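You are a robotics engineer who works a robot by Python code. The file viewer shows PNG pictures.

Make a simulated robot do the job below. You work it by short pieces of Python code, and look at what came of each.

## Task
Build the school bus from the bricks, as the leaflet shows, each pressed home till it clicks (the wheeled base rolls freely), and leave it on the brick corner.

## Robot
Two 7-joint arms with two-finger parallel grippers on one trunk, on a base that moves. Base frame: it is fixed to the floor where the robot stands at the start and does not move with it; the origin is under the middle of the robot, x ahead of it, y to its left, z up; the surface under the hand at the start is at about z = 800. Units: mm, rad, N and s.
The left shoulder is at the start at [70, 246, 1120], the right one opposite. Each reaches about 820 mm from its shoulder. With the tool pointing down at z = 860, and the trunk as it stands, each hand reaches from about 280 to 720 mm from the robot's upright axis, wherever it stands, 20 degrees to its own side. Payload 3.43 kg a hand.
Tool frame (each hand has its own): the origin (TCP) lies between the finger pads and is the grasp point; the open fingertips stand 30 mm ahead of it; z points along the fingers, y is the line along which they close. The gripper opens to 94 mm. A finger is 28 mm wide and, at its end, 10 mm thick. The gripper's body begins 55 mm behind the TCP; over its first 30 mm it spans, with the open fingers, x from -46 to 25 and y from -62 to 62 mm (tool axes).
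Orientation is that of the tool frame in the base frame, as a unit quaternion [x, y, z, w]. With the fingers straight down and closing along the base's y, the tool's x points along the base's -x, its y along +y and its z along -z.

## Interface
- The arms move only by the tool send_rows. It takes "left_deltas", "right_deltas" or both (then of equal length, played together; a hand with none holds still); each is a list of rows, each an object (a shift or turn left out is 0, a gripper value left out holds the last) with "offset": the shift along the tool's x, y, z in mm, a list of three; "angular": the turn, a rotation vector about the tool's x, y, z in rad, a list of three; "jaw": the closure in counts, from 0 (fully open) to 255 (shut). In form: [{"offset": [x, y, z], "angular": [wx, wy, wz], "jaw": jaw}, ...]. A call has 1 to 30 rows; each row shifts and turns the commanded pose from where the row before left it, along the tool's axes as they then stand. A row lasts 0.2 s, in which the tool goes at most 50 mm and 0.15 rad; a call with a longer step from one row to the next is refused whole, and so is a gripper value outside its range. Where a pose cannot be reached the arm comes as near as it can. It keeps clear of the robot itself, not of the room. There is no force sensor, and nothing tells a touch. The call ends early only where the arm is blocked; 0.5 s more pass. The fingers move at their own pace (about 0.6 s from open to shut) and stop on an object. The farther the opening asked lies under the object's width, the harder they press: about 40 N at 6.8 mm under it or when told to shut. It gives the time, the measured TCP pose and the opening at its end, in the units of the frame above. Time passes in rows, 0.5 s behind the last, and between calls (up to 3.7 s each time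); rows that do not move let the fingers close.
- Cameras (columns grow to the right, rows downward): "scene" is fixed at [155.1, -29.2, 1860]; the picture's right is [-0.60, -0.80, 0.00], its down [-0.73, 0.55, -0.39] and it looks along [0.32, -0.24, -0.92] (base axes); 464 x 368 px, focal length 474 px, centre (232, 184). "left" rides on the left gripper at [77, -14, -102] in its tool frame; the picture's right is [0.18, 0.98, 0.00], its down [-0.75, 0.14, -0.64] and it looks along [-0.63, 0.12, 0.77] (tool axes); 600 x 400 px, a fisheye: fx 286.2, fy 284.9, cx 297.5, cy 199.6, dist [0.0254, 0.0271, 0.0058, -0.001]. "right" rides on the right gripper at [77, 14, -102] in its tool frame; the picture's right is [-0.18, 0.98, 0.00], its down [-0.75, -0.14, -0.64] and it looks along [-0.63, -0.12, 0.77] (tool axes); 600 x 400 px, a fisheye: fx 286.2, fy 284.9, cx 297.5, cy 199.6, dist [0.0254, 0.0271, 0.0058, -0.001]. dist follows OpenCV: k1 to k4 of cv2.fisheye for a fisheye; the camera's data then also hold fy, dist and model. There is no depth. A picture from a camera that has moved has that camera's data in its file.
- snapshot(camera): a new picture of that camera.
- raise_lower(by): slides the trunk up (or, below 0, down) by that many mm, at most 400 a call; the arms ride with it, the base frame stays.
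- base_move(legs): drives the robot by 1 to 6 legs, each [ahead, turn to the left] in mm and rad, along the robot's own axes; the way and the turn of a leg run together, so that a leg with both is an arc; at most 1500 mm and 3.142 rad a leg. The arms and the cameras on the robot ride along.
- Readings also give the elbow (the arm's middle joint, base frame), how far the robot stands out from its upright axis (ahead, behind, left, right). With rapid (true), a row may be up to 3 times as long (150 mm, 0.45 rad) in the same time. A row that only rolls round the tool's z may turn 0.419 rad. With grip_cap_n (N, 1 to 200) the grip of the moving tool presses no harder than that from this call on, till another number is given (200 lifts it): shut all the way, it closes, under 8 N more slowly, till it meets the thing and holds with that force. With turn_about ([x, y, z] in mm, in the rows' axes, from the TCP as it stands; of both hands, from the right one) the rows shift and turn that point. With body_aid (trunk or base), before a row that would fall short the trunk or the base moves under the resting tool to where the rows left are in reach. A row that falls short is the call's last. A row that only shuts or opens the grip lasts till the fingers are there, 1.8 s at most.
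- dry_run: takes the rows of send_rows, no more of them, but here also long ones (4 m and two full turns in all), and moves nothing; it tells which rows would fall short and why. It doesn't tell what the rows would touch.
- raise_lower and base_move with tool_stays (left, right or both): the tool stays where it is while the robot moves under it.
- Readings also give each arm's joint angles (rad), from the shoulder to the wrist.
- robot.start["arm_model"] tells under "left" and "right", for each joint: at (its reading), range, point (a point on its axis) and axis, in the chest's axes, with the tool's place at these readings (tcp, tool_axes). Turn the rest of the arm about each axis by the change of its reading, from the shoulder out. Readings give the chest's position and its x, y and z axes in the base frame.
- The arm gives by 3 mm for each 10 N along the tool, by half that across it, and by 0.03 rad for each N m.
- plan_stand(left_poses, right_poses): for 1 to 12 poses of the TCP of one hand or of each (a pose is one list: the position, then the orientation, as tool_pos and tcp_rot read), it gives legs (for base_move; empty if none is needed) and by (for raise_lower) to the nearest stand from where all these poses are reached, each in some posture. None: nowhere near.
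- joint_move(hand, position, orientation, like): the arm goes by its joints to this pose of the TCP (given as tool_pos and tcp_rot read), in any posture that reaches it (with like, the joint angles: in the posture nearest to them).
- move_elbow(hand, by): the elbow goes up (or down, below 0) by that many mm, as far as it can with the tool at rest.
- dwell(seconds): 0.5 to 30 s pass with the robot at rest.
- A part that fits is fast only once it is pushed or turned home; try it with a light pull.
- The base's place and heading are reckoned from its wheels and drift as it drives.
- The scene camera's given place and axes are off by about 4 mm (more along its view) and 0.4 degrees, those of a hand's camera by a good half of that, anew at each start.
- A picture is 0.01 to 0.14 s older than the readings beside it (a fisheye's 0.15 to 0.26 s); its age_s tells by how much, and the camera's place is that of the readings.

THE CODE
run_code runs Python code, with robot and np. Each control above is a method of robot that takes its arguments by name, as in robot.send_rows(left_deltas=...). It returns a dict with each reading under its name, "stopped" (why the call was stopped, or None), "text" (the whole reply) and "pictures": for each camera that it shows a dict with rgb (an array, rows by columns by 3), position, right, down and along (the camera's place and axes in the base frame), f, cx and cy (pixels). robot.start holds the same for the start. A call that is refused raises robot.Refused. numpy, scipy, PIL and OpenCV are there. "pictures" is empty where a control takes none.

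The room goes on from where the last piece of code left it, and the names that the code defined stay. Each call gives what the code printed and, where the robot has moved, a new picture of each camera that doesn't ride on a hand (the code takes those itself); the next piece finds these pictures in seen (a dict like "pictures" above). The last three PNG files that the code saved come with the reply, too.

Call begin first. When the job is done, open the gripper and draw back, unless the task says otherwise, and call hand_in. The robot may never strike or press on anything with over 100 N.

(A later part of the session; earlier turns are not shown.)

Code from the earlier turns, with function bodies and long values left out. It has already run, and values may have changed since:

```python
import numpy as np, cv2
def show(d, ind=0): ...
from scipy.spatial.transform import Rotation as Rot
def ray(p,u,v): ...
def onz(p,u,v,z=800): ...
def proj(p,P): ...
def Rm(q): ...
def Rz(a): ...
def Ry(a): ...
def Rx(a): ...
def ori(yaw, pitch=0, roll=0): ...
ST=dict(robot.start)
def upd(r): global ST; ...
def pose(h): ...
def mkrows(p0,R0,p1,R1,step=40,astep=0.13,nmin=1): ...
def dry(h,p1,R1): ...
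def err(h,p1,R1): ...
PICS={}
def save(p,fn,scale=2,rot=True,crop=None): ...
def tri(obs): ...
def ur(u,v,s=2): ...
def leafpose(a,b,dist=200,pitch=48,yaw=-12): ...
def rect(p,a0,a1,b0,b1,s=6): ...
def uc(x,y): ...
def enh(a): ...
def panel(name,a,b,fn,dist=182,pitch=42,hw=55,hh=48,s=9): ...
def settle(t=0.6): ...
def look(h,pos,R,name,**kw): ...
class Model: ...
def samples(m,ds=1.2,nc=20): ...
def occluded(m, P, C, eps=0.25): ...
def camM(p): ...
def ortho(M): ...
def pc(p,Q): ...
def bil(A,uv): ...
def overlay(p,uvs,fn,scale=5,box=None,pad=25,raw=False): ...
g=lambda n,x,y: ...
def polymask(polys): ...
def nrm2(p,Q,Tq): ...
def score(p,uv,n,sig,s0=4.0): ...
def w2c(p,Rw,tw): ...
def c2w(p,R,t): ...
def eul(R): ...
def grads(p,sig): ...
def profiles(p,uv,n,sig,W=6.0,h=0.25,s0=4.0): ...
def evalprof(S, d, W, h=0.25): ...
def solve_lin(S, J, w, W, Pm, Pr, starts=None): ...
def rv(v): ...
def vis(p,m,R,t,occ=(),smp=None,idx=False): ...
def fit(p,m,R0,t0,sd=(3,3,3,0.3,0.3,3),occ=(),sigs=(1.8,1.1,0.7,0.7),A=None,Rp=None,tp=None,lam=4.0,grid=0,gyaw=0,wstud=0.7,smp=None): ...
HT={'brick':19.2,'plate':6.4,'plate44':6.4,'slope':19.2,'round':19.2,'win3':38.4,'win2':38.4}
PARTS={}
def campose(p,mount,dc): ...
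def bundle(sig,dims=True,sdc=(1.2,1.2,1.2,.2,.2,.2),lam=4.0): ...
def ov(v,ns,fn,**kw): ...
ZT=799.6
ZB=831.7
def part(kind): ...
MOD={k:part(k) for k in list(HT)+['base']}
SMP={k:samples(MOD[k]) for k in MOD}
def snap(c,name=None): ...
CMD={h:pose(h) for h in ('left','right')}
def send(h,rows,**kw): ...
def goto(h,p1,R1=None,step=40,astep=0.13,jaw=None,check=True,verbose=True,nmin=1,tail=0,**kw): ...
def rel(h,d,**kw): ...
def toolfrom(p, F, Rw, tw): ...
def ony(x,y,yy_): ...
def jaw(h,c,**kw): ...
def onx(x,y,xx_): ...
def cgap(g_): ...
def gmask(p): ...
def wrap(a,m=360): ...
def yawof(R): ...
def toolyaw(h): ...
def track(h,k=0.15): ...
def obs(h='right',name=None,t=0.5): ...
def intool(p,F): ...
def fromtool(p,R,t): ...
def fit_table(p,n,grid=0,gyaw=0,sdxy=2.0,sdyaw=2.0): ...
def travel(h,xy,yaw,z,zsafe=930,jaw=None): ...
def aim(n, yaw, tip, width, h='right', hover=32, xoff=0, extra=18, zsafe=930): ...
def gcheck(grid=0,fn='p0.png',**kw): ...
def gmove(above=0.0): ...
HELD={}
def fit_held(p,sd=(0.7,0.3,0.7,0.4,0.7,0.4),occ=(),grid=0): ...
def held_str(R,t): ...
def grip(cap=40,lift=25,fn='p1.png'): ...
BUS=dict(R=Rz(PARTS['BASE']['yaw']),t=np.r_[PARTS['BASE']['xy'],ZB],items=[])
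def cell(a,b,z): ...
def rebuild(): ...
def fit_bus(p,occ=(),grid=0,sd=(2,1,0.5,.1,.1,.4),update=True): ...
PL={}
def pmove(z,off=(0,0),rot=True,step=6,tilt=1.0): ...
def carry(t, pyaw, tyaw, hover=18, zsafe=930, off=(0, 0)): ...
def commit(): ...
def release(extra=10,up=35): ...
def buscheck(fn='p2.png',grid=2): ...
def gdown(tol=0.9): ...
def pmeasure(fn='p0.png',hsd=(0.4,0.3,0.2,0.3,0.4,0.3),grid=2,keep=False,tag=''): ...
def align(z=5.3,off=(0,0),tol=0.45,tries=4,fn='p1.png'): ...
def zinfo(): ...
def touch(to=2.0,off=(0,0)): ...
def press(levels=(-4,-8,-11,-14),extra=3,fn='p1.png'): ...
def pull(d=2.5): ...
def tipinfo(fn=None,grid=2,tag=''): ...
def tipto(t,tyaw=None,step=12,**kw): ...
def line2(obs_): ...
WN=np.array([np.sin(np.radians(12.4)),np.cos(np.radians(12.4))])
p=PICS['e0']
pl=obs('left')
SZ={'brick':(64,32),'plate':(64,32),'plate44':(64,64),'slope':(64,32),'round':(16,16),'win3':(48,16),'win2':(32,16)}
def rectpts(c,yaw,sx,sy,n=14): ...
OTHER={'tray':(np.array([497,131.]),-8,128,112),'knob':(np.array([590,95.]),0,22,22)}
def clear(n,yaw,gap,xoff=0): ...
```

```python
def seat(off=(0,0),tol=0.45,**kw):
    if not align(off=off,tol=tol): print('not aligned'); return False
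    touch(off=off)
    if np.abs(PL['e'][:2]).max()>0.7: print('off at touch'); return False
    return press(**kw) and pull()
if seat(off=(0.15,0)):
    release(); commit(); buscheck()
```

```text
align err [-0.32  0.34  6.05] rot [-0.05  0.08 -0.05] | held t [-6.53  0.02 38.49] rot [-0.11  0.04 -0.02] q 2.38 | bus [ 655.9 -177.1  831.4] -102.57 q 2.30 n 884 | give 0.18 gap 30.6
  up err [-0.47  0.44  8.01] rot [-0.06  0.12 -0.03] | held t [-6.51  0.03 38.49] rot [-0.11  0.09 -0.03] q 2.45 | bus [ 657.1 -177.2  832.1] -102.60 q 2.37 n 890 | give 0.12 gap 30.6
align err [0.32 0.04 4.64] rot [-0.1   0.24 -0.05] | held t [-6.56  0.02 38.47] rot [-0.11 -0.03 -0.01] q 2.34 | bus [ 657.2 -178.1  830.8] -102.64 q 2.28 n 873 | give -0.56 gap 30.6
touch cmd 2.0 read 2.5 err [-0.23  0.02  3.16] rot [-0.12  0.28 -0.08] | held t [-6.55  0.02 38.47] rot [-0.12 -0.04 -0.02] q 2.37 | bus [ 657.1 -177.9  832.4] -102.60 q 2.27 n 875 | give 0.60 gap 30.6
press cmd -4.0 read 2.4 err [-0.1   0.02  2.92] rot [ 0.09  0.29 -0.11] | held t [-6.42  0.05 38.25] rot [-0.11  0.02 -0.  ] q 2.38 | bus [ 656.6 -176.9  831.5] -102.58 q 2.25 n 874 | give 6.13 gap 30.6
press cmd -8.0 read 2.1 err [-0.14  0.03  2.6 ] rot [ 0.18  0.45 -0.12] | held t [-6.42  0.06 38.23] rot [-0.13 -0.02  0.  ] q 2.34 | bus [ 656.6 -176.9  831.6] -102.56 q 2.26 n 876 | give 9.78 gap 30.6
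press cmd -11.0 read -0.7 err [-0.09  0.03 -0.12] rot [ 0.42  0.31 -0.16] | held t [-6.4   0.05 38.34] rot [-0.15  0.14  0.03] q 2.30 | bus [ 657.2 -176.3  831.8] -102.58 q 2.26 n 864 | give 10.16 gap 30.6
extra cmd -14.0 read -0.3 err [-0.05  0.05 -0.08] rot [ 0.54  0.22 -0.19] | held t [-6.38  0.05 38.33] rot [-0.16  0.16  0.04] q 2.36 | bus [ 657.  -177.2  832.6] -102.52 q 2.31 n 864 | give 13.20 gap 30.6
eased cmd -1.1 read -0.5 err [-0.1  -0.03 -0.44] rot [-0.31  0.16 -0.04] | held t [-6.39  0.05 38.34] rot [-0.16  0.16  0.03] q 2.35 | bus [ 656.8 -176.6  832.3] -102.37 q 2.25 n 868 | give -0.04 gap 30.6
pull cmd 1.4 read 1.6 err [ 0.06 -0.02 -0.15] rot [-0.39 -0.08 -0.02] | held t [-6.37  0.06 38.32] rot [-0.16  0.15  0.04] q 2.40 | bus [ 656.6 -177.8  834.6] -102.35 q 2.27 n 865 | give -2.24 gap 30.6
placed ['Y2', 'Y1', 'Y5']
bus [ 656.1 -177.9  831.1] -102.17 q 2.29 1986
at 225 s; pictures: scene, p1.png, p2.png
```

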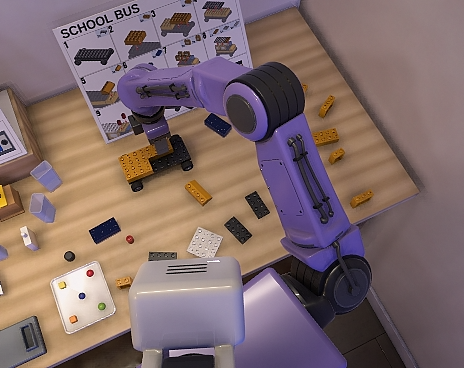

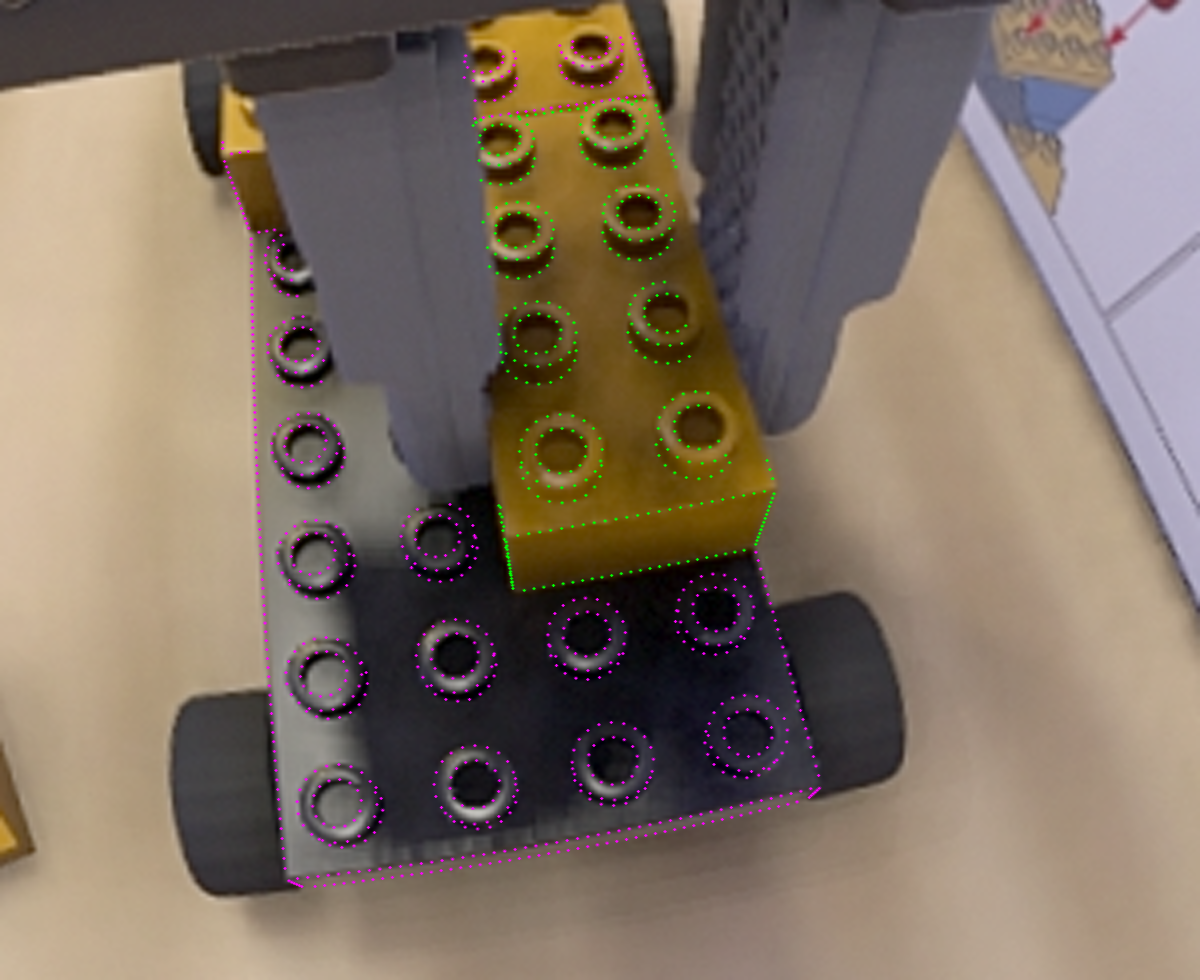

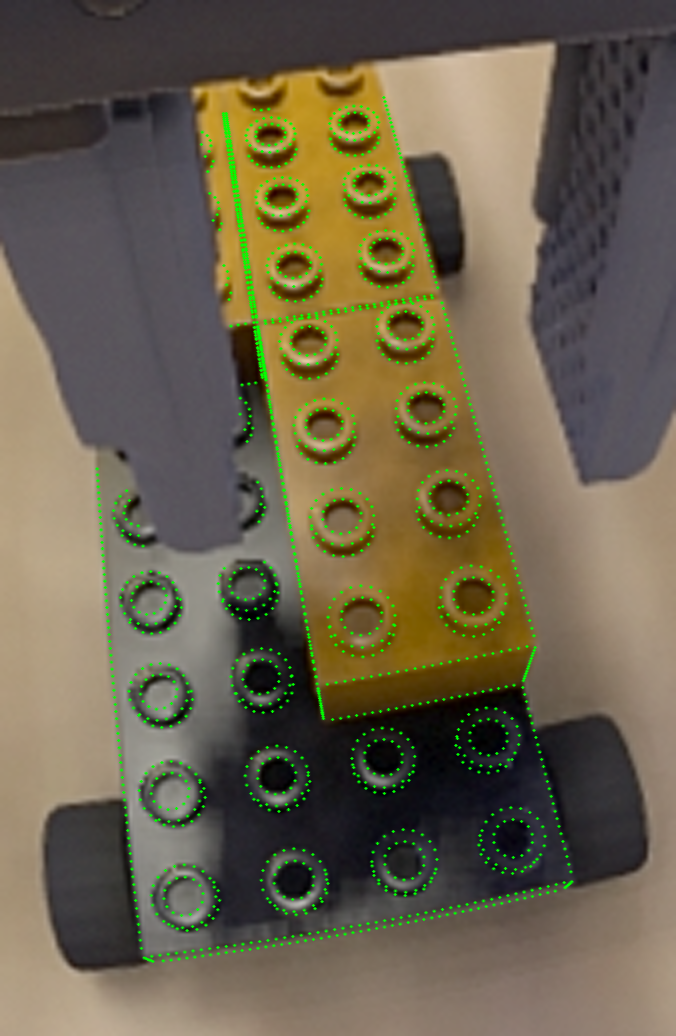

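```python
F=aim('Y4',-112.4,20.3,25.3,extra=12,hover=25)
gdown(tol=0.5)
F=grip(cap=20,lift=6)
```

```text
travel: at [463.1, -553.3, 874.7] yaw -112.4 elbow [371.5, -348.9, 1313.3] q [2.442, 0.29, -0.792, 1.857, 0.709, -0.771, 0.962]
Y4 world [ 462.9 -554.3  799.3] -112.4 q 2.01 n 623 | in tool [ 0.27 -0.38 75.39] to go [ -0.4    0.43 -25.08] dyaw 0.03
Y4 world [ 463.5 -554.5  799.9] -112.3 q 1.97 n 618 | in tool [-1.5   0.55 49.71] to go [-0.06 -1.59  0.58] dyaw -0.02
Y4 world [ 462.4 -554.1  800.2] -112.2 q 1.94 n 619 | in tool [-0.29 -0.07 50.51] to go [-0.18 -0.24 -0.21] dyaw 0.14
gap 24.7 24.7
held t [-0.37  0.07 50.48] rot [-0.43 -0.19  0.17] q 1.81 n 411 gap 24.7
at 239 s; pictures: scene, p0.png, p1.png
```

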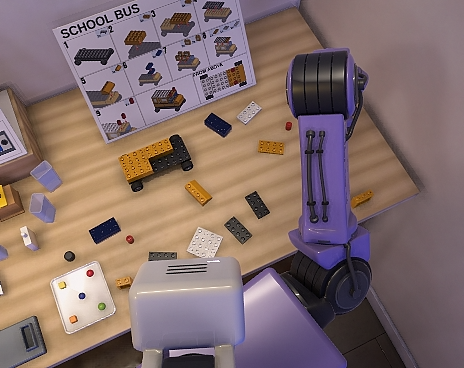

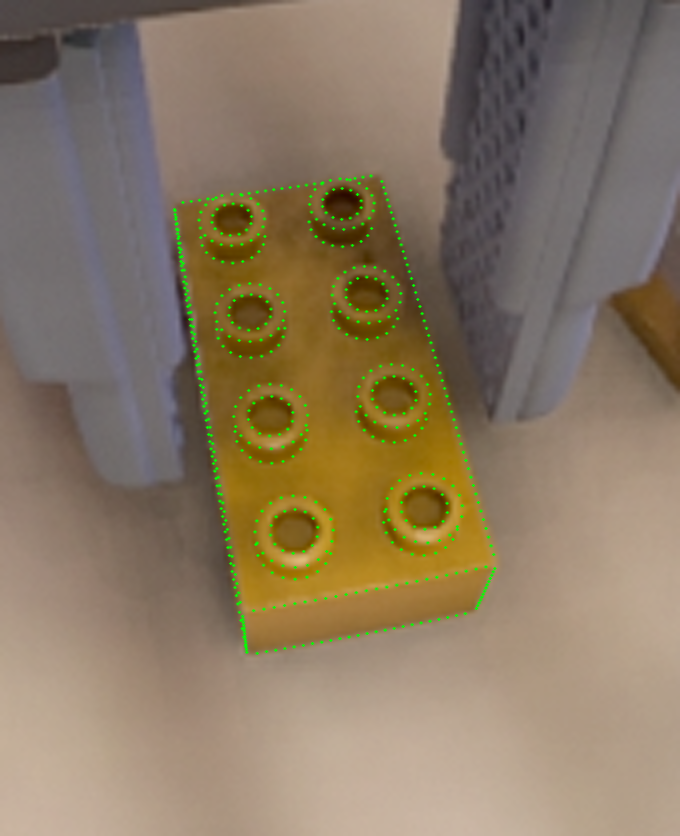

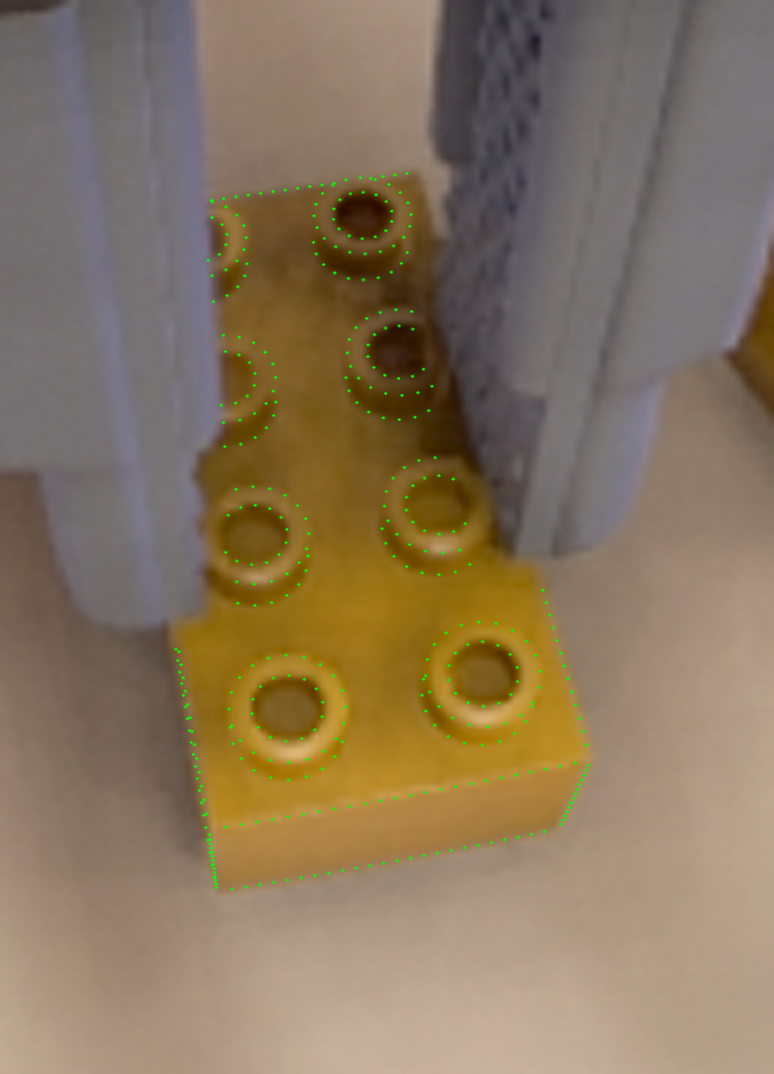

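```python
rel('right',[0,0,30],step=12,verbose=False); settle(2); p=obs(); F=fit_held(p); print(held_str(*intool(p,F)),F['q'],ST['right_finger_gap'])
assert abs(intool(p,F)[1][2]-HELD['t'][2])<0.6
carry(cell(6,1,0),0,77.5,hover=30,off=(2.5,-2.5)); pmeasure(grid=3)
pmove(22,off=(2.2,-2.2),tilt=0.5); pmeasure(fn='p1.png')
```

```text
t [-0.63 -0.04 50.86] rot [-0.37 -0.23  0.13] 1.8522021650804887 24.7
travel: at [634.8, -190.6, 913.2] yaw 77.7 elbow [391.1, -282.0, 1316.4] q [2.421, 0.15, 0.265, 1.702, -0.155, -0.927, -0.712]
 err [ 2.3  -2.52 31.59] rot [-0.32 -0.   -0.31] | held t [-0.26  0.05 50.42] rot [-0.3   0.05  0.03] q 2.27 | bus [ 656.3 -177.4  832. ] -102.11 q 2.11 n 1192 | give 1.38 gap 24.7
 err [ 1.99 -2.21 20.37] rot [-0.25 -0.    0.22] | held t [-0.25  0.04 50.44] rot [-0.3   0.07  0.01] q 2.19 | bus [ 657.2 -178.1  831.2] -102.21 q 1.97 n 1085 | give -0.23 gap 24.7
at 252 s; pictures: scene, p0.png, p1.png
```

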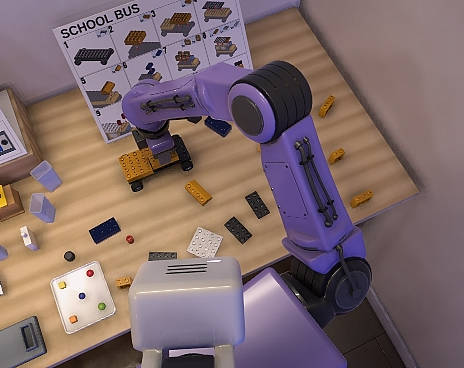

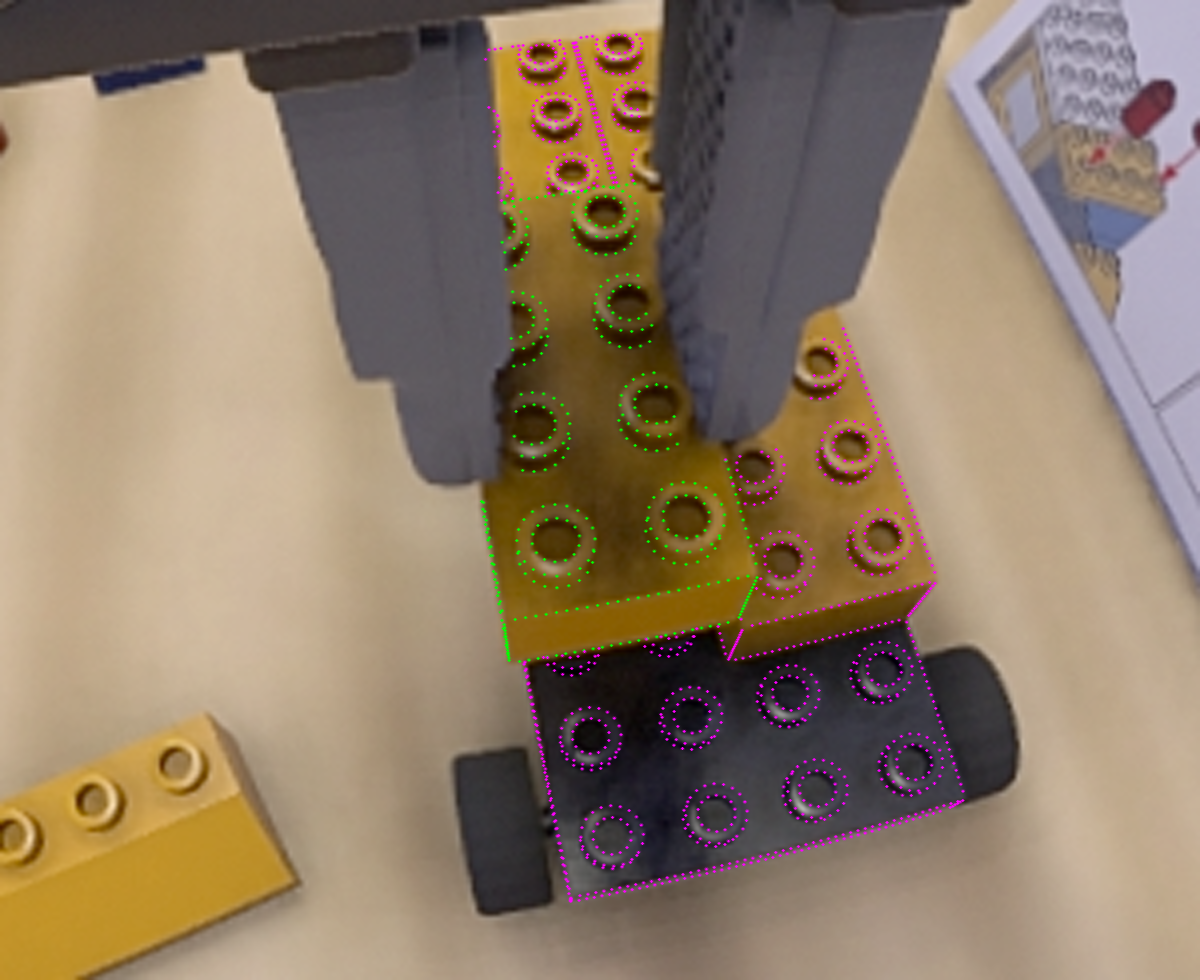

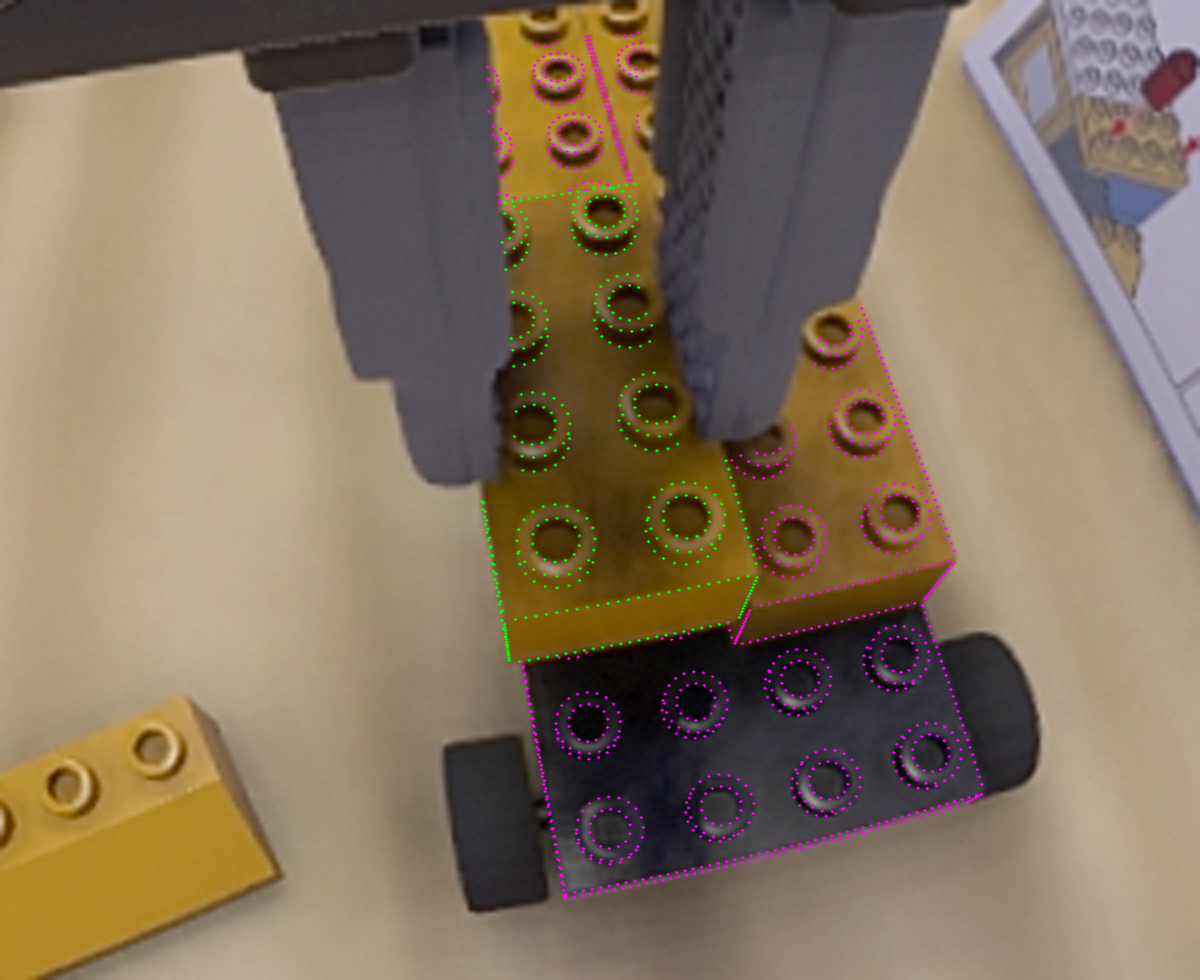

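```python
def loose(z=3.3,fn='p0.png',sd=(0.7,0.7,1.5,1.5,1.5,0.7),tag='loose'):
    k=HELD['kind']; p=obs(); Rb,tb=w2c(p,BUS['R'],BUS['t']); tt=PL['t']+[0,0,z]
    Fb=fit_bus(p,occ=[(MOD[k],Rb@Rz(PL['yaw']),Rb@tt+tb)],grid=2); Rb,tb=Fb['R'],Fb['t']; res=[]
    sd=list(sd)
    if k=='round': sd[5]=0.01
    for z_ in (0,3.3):
        F=fit(p,MOD[k],Rb@Rz(PL['yaw']),Rb@(PL['t']+[0,0,z_])+tb,sd=sd,A=Rb,occ=[(BUS['m'],Rb,tb)],smp=SMP[k],sigs=(1.2,0.8,0.7)); res.append(F)
    F=max(res,key=lambda F:F['q']); e_=Rb.T@(F['t']-tb)-PL['t']; er=np.degrees(Rot.from_matrix(Rb.T@F['R']@Rz(PL['yaw']).T).as_rotvec())
    print(tag,'err',e_.round(2),'rot',er.round(2),'q',[round(f['q'],2) for f in res],F['n'],'| bus',Fb['tw'].round(1),round(yawof(Fb['Rw']),2),round(Fb['q'],2))
    PL.update(e=e_,er=er)
    if fn: overlay(p,[F['uv'],Fb['uv']],fn,scale=5,pad=20)
    return e_
pmove(11,off=(1.4,-1.4),tilt=0); pmeasure(fn=None)
ok=align(z=5.0,off=(0.15,-0.15),tol=0.4); print(ok)
```

```text
err [ 1.77 -0.81 11.58] rot [-0.25  0.03  0.21] | held t [-0.24  0.02 50.44] rot [-0.27  0.07  0.01] q 2.26 | bus [ 656.4 -177.3  831.1] -102.23 q 2.07 n 1034 | give 0.34 gap 24.7
align err [ 0.19 -1.2   5.41] rot [-0.32  0.23 -0.29] | held t [-0.33  0.02 50.4 ] rot [-0.24 -0.19  0.02] q 2.36 | bus [ 655.9 -177.4  832. ] -102.21 q 2.17 n 1012 | give 0.72 gap 24.7
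  up err [-0.05 -0.87  7.59] rot [-0.21  0.1  -0.29] | held t [-0.26  0.02 50.42] rot [-0.25 -0.02  0.01] q 2.32 | bus [ 656.6 -178.1  832. ] -102.14 q 2.15 n 1015 | give 0.91 gap 24.7
align err [0.27 0.01 5.52] rot [-0.22  0.2   0.26] | held t [-0.32  0.03 50.38] rot [-0.26 -0.18 -0.  ] q 2.30 | bus [ 656.6 -178.1  831.6] -102.25 q 2.15 n 1038 | give 1.39 gap 24.7
True
at 257 s; pictures: scene, p1.png
```

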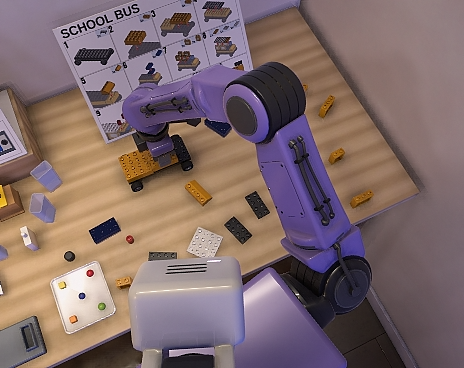

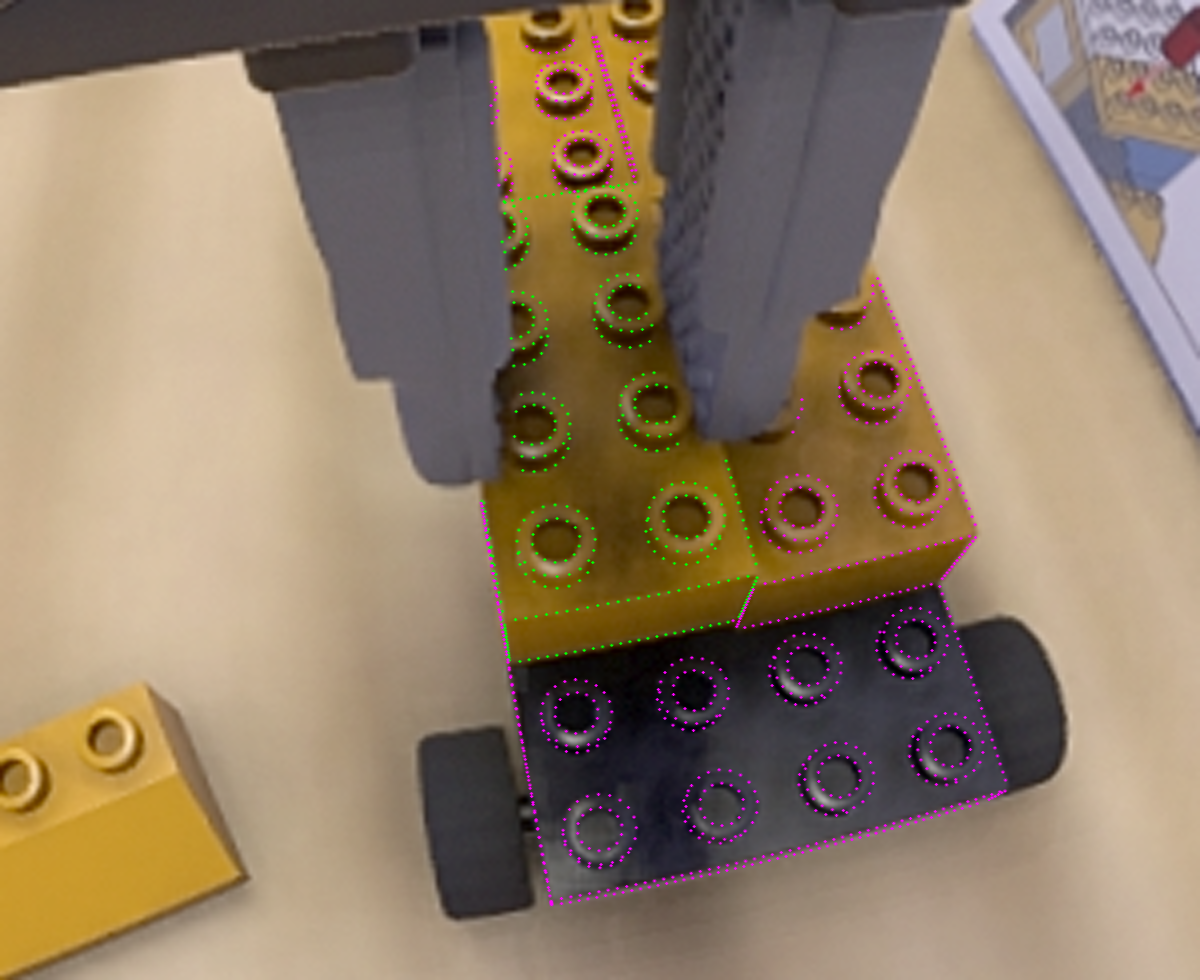

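```python
pmove(4.0,off=(0.1,-0.1),rot=False); pmeasure(fn=None)
if np.abs(PL['e'][:2]).max()<0.7:
    release(extra=5,up=20); loose()
```

```text
err [ 0.19 -0.06  4.11] rot [-0.24  0.28  0.53] | held t [-0.32  0.04 50.4 ] rot [-0.27 -0.16  0.  ] q 2.19 | bus [ 656.3 -177.3  831.4] -102.47 q 2.05 n 1030 | give 1.52 gap 24.7
loose err [0.28 0.14 4.15] rot [ 0.15  0.09 -0.08] q [1.8, 2.25] 551 | bus [ 656.7 -177.8  831.3] -102.48 2.13
at 260 s; pictures: scene, p0.png
```

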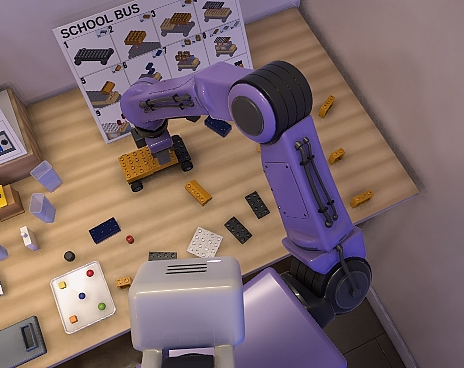

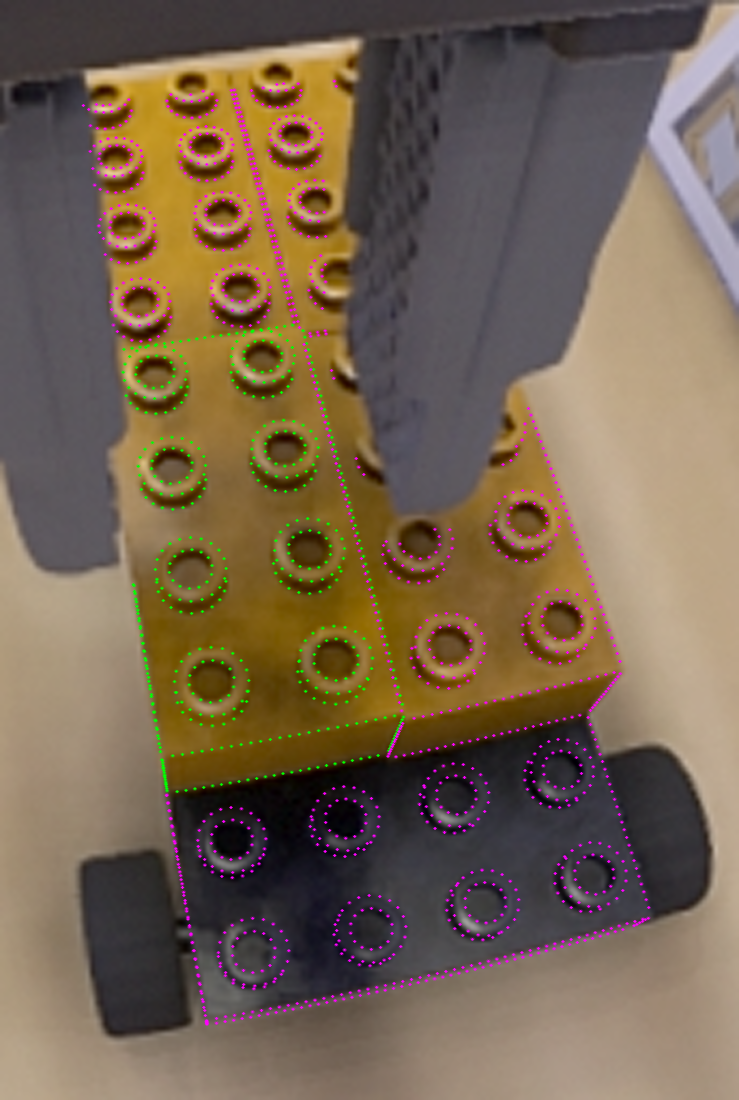

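```python
def tipinfo(fn=None,grid=2,tag='',z=None):
    p=obs(); occ=()
    if z is not None:
        Rb,tb=w2c(p,BUS['R'],BUS['t']); occ=[(MOD[HELD['kind']],Rb@Rz(PL['yaw']),Rb@(PL['t']+[0,0,z])+tb)]
    F=fit_bus(p,grid=grid,occ=occ); R,t=intool(p,F); tip=R.T@(np.array([0,0,30.])-t)
    tv=toolfrom(p,F,BUS['R'],BUS['t'])[0]; give=tv[2]-CMD['right'][0][2]
    print(tag,'tip in bus',tip.round(2),'give',round(give,2),'bus',F['tw'].round(1),round(yawof(F['Rw']),2),'q',round(F['q'],2),F['n'],'read z',round(ST['right_tool_pos'][2]-30-ZB,1))
    if fn: overlay(p,[F['uv']],fn,scale=4,pad=25)
    return tip,give
def fpress(at=(0,0),levels=(2,-4,-8,-11,-14),extra=3,gap=0,proud=4.0,up=35):
    top=PL['t'][2]+HT[HELD['kind']]+4.95; c=PL['t'][:2]+np.array(at)
    if abs(ST['right_finger_gap']-gap)>1: jaw('right',255 if gap==0 else cgap(gap),grip_cap_n=40)
    tipto(np.r_[c,top+proud+5]); tip,_=tipinfo(z=proud,tag='over')
    dxy=c-tip[:2]; z0=CMD['right'][0][2]-(tip[2]-top); home=False
    goto('right',np.r_[(CMD['right'][0]+BUS['R']@np.r_[dxy,0])[:2],z0+proud+1.5],step=3,verbose=False)
    for lv in levels:
        rel('right',[0,0,z0+lv-CMD['right'][0][2]],step=2.5,verbose=False,check=False); tip,_=tipinfo(z=2,tag=f'cmd {lv}',fn='p1.png'); print('     proud',round(tip[2]-top,2))
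        if tip[2]-top<0.8 and lv<-3: home=True; break
    if home and extra:
        rel('right',[0,0,-extra],step=2.5,verbose=False,check=False); tip,_=tipinfo(z=0,tag='extra'); print('     proud',round(tip[2]-top,2))
    rel('right',[0,0,z0+2-CMD['right'][0][2]],step=5,verbose=False,check=False); rel('right',[0,0,up],step=12,verbose=False)
    return home
if fpress():
    jaw('right',cgap(80)); loose(z=0); 
```

```text
over tip in bus [ 16.8  -16.23  35.13] give 1.98 bus [ 655.8 -178.   831.7] -102.49 q 2.14 1182 read z 35.1
cmd 2 tip in bus [ 16.06 -16.34  27.29] give 3.12 bus [ 656.6 -176.1  831.3] -102.44 q 2.18 1141 read z 27.0
     proud 3.14
cmd -4 tip in bus [ 16.19 -16.45  27.07] give 8.9 bus [ 656.9 -175.9  832.2] -102.58 q 2.26 1017 read z 27.6
     proud 2.92
cmd -8 tip in bus [ 16.15 -16.28  24.34] give 10.17 bus [ 656.1 -175.7  831. ] -102.41 q 2.15 1121 read z 23.5
     proud 0.19
extra tip in bus [ 16.05 -16.29  23.88] give 12.71 bus [ 655.8 -175.4  831.5] -102.47 q 2.21 1130 read z 24.4
     proud -0.27
loose err [ 0.19 -0.33 -0.11] rot [-0.63 -0.53 -0.17] q [2.13, 1.94] 569 | bus [ 656.  -176.9  831.6] -102.33 2.36
at 272 s; pictures: scene, p1.png, p0.png
```

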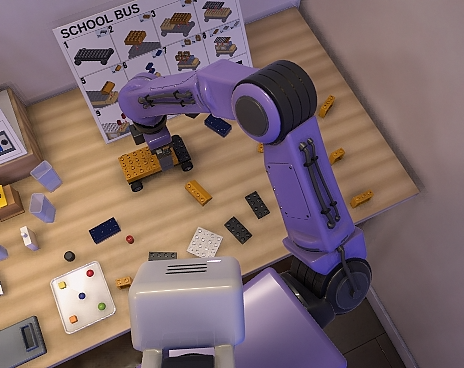

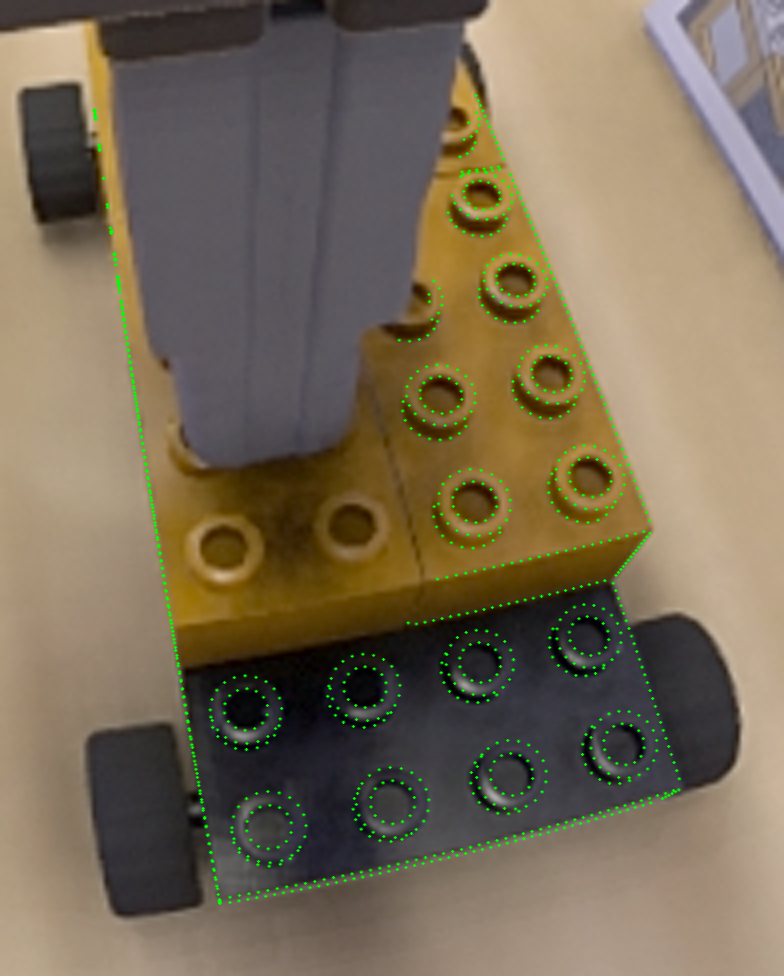

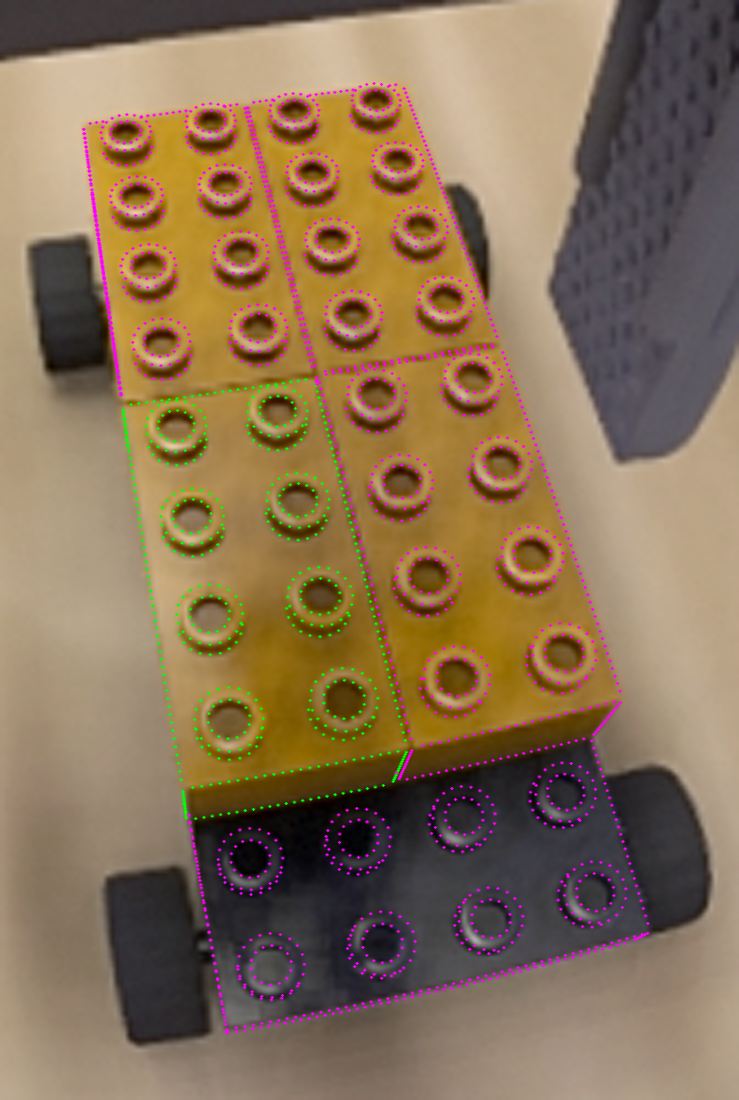

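```python
commit()
def press(levels=(-4,-8,-11,-14),extra=3,fn='p1.png'):
    hs=(0.4,0.3,0.4,0.3,0.5,0.3)
    for lv in levels:
        rel('right',[0,0,PL['z0']+lv-CMD['right'][0][2]],step=2.5,verbose=False,check=False); pmeasure(fn=fn,hsd=hs,tag='press '+zinfo())
        if PL['e'][2]<0.9 or ST['right_tool_pos'][2]-PL['zr']<-2: break
    if PL['e'][2]<0.9 and extra:
        rel('right',[0,0,-extra],step=2.5,verbose=False,check=False); pmeasure(fn=fn,hsd=hs,tag='extra '+zinfo())
    slip=HELD['t'][2]-intool(PL['p'],PL['Fh'])[1][2]
    rel('right',[0,0,PL['z0']+PL['e'][2]-max(slip,0)-0.2-CMD['right'][0][2]],step=5,verbose=False,check=False); pmeasure(fn=fn,hsd=hs,tag='eased '+zinfo())
    return PL['e'][2]<0.9
def zinfo(): return f"cmd {CMD['right'][0][2]-PL['z0']:.1f} read {ST['right_tool_pos'][2]-PL['zr']:.1f}"
def touch(to=2.0,off=(0,0)):
    PL['z0']=CMD['right'][0][2]-PL['e'][2]; PL['zr']=ST['right_tool_pos'][2]-PL['e'][2]
    pmove(to,off,rot=False); pmeasure(fn='p1.png',tag='touch '+zinfo())
track('right',0.5)
F=aim('Y3',28,8,64); gdown(); F=grip()
carry(cell(9,2,0),90,77.5,hover=30,off=(2.5,0)); pmeasure(grid=3)
pmove(14,off=(2.0,0),tilt=0.5); pmeasure(fn='p2.png')
```

```text
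placed ['Y2', 'Y1', 'Y5', 'Y4']
travel: at [602.1, -579.7, 869.3] yaw 28.1 elbow [361.6, -435.7, 1244.4] q [2.306, 0.703, -0.239, 1.244, -0.03, -1.059, -0.705]
Y3 world [ 601.6 -580.2  799.6] 118.1 q 1.66 n 584 | in tool [ 0.78  0.1  69.66] to go [ -0.68  -0.24 -31.67] dyaw 0.09
Y3 world [ 602.5 -581.6  799.1] 118.1 q 1.68 n 580 | in tool [-0.35 -0.29 39.  ] to go [ 0.45 -0.09 -1.  ] dyaw 0.07
Y3 world [ 601.2 -581.5  799.8] 117.9 q 1.67 n 580 | in tool [-0.46 -0.28 38.1 ] to go [ 0.54 -0.03 -0.1 ] dyaw -0.01
gap 62.3 62.3
held t [-0.47 -0.05 38.15] rot [ 0.02  0.59 -0.06] q 1.92 n 471 gap 62.3
travel: at [641.5, -239.6, 900.7] yaw 77.6 elbow [396.7, -302.6, 1308.6] q [2.393, 0.213, 0.185, 1.672, -0.166, -0.916, -0.817]
 err [ 1.34 -0.29 30.38] rot [-0.17 -0.96 -0.1 ] | held t [-0.27 -0.05 38.05] rot [ 0.    0.78 -0.03] q 2.49 | bus [ 656.  -177.1  832.5] -102.52 q 2.19 n 999 | give 0.15 gap 62.3
 err [ 2.69  0.65 13.03] rot [ 0.07 -0.52  0.43] | held t [-0.24 -0.07 38.08] rot [ 0.01  0.85 -0.04] q 2.43 | bus [ 656.2 -177.5  831.6] -102.52 q 2.51 n 711 | give -0.79 gap 62.3
at 289 s; pictures: scene, p1.png, p0.png, p2.png
```

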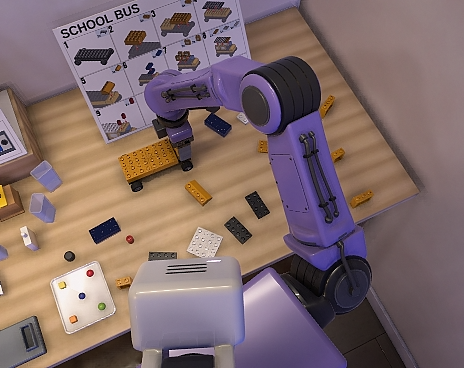

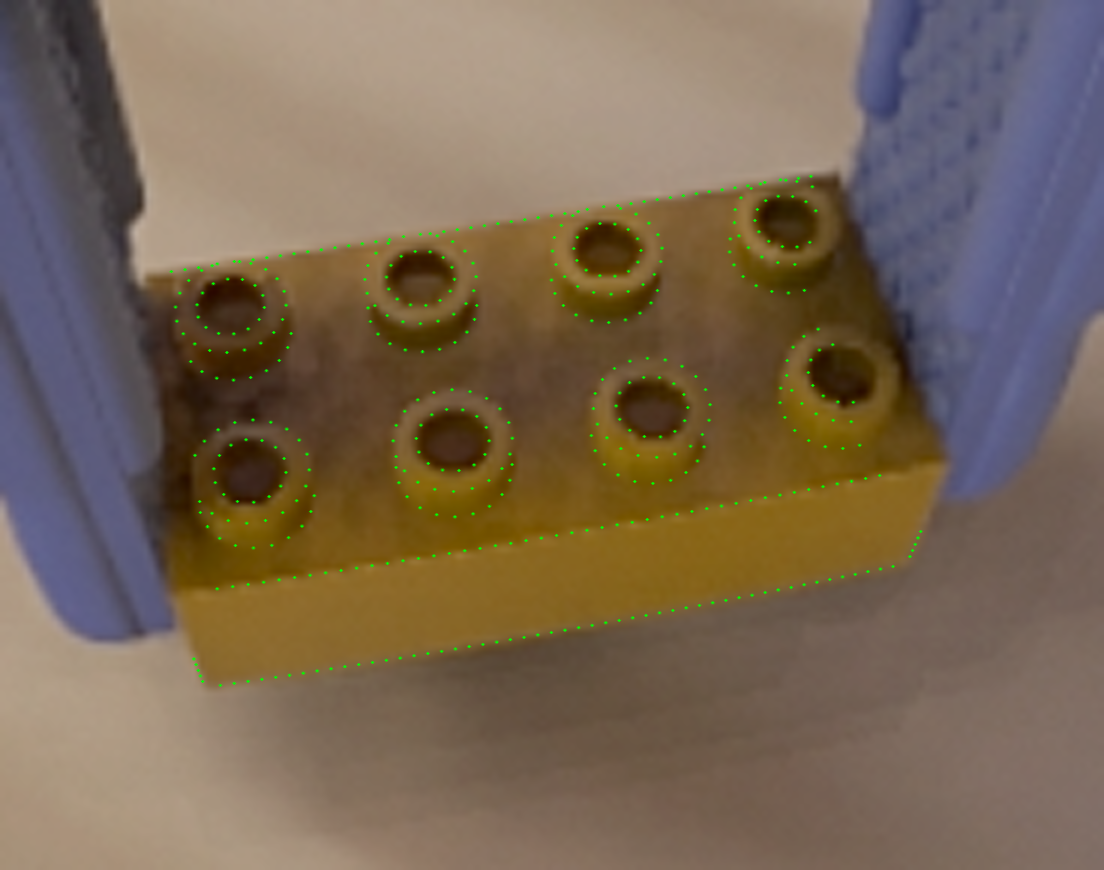

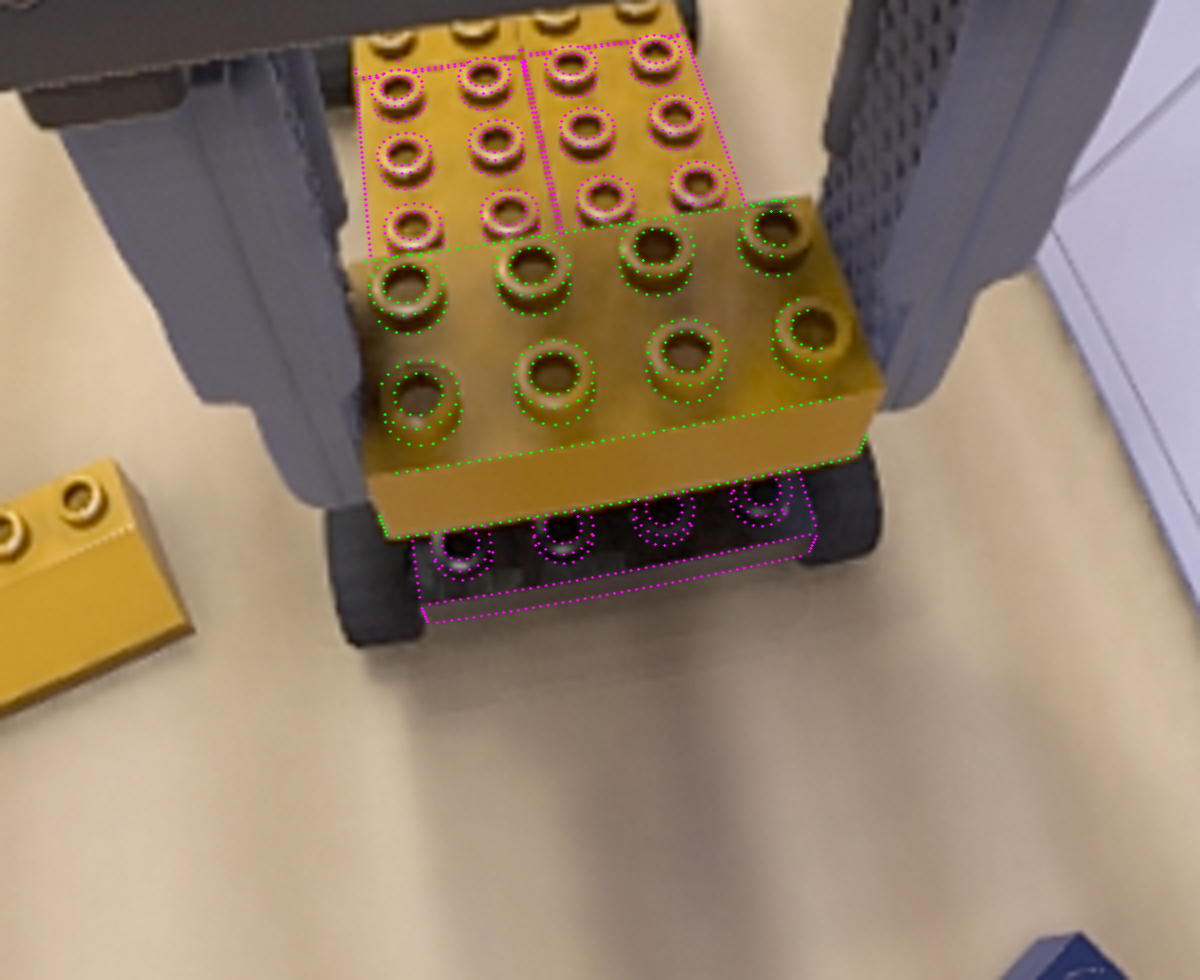

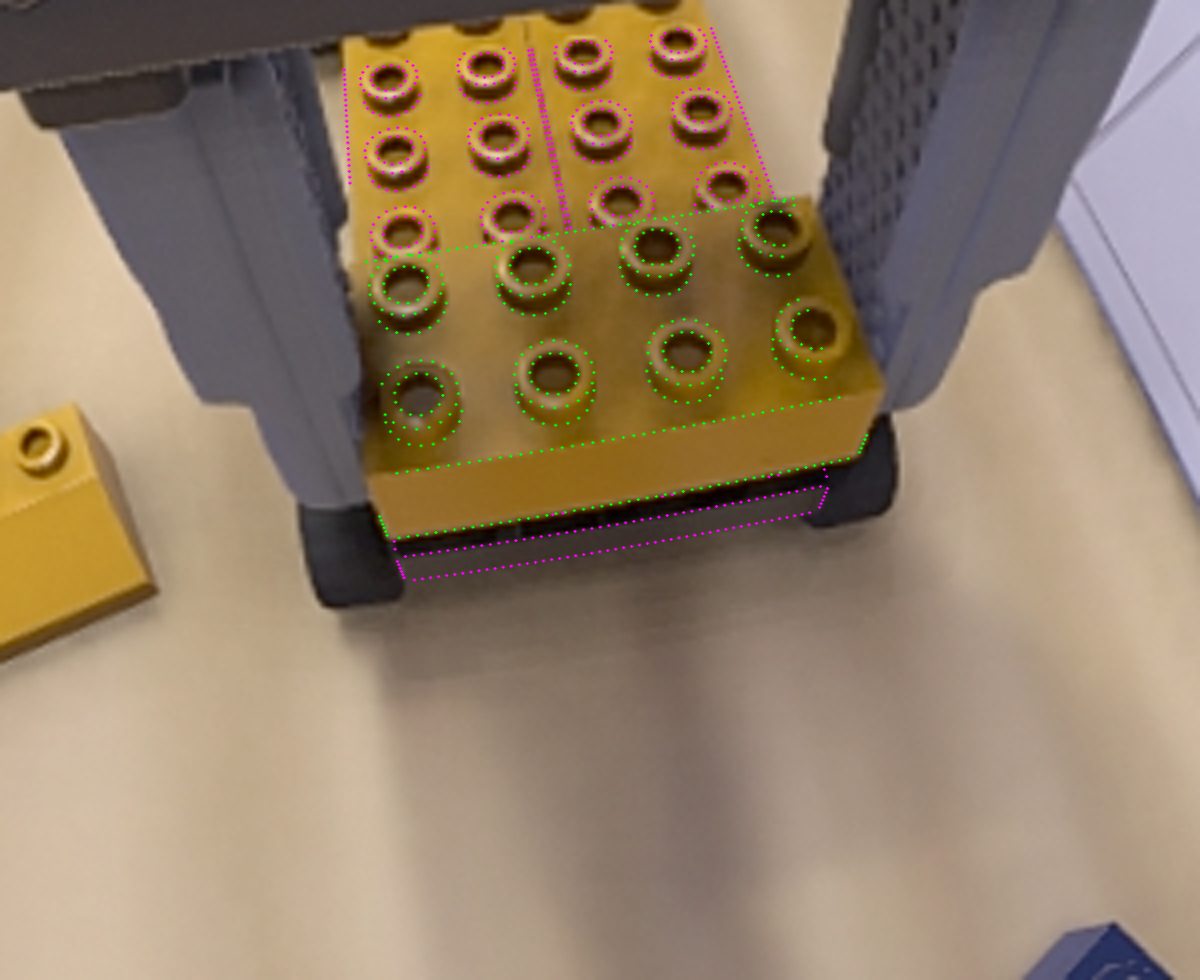

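```python
HELD['R']=HELD['R0']; pmeasure(fn=None)
if seat(off=(0.15,0)):
    release(); commit(); buscheck()
```

```text
err [ 2.57  0.69 13.08] rot [ 0.07 -0.26  0.43] | held t [-0.31 -0.07 38.07] rot [ 0.03  0.6  -0.02] q 2.42 | bus [ 656.1 -177.6  831.6] -102.54 q 2.52 n 714 | give -0.75 gap 62.3
align err [ 0.68 -0.51  6.04] rot [ 0.02 -0.19 -0.1 ] | held t [-0.37 -0.04 37.95] rot [-0.01  0.38  0.  ] q 2.55 | bus [ 656.1 -177.4  831. ] -102.53 q 2.64 n 650 | give -0.13 gap 62.3
  up err [ 0.69 -0.38  7.9 ] rot [-0.01 -0.16 -0.09] | held t [-0.36 -0.05 37.97] rot [-0.    0.42 -0.01] q 2.58 | bus [ 656.3 -177.1  831.8] -102.52 q 2.60 n 668 | give -0.25 gap 62.3
align err [-0.1   0.15  5.95] rot [ 0.03 -0.18 -0.07] | held t [-0.37 -0.04 37.94] rot [-0.01  0.36 -0.  ] q 2.53 | bus [ 655.9 -177.2  832.1] -102.49 q 2.57 n 651 | give 0.37 gap 62.3
touch cmd 2.0 read 4.2 err [ 1.93 -0.31  5.19] rot [-0.01 -0.23 -0.08] | held t [-0.38 -0.05 37.99] rot [ 0.    0.41 -0.01] q 2.42 | bus [ 657.  -176.   830.2] -102.48 q 2.46 n 623 | give 3.61 gap 62.3
off at touch
at 294 s; pictures: scene, p1.png
```

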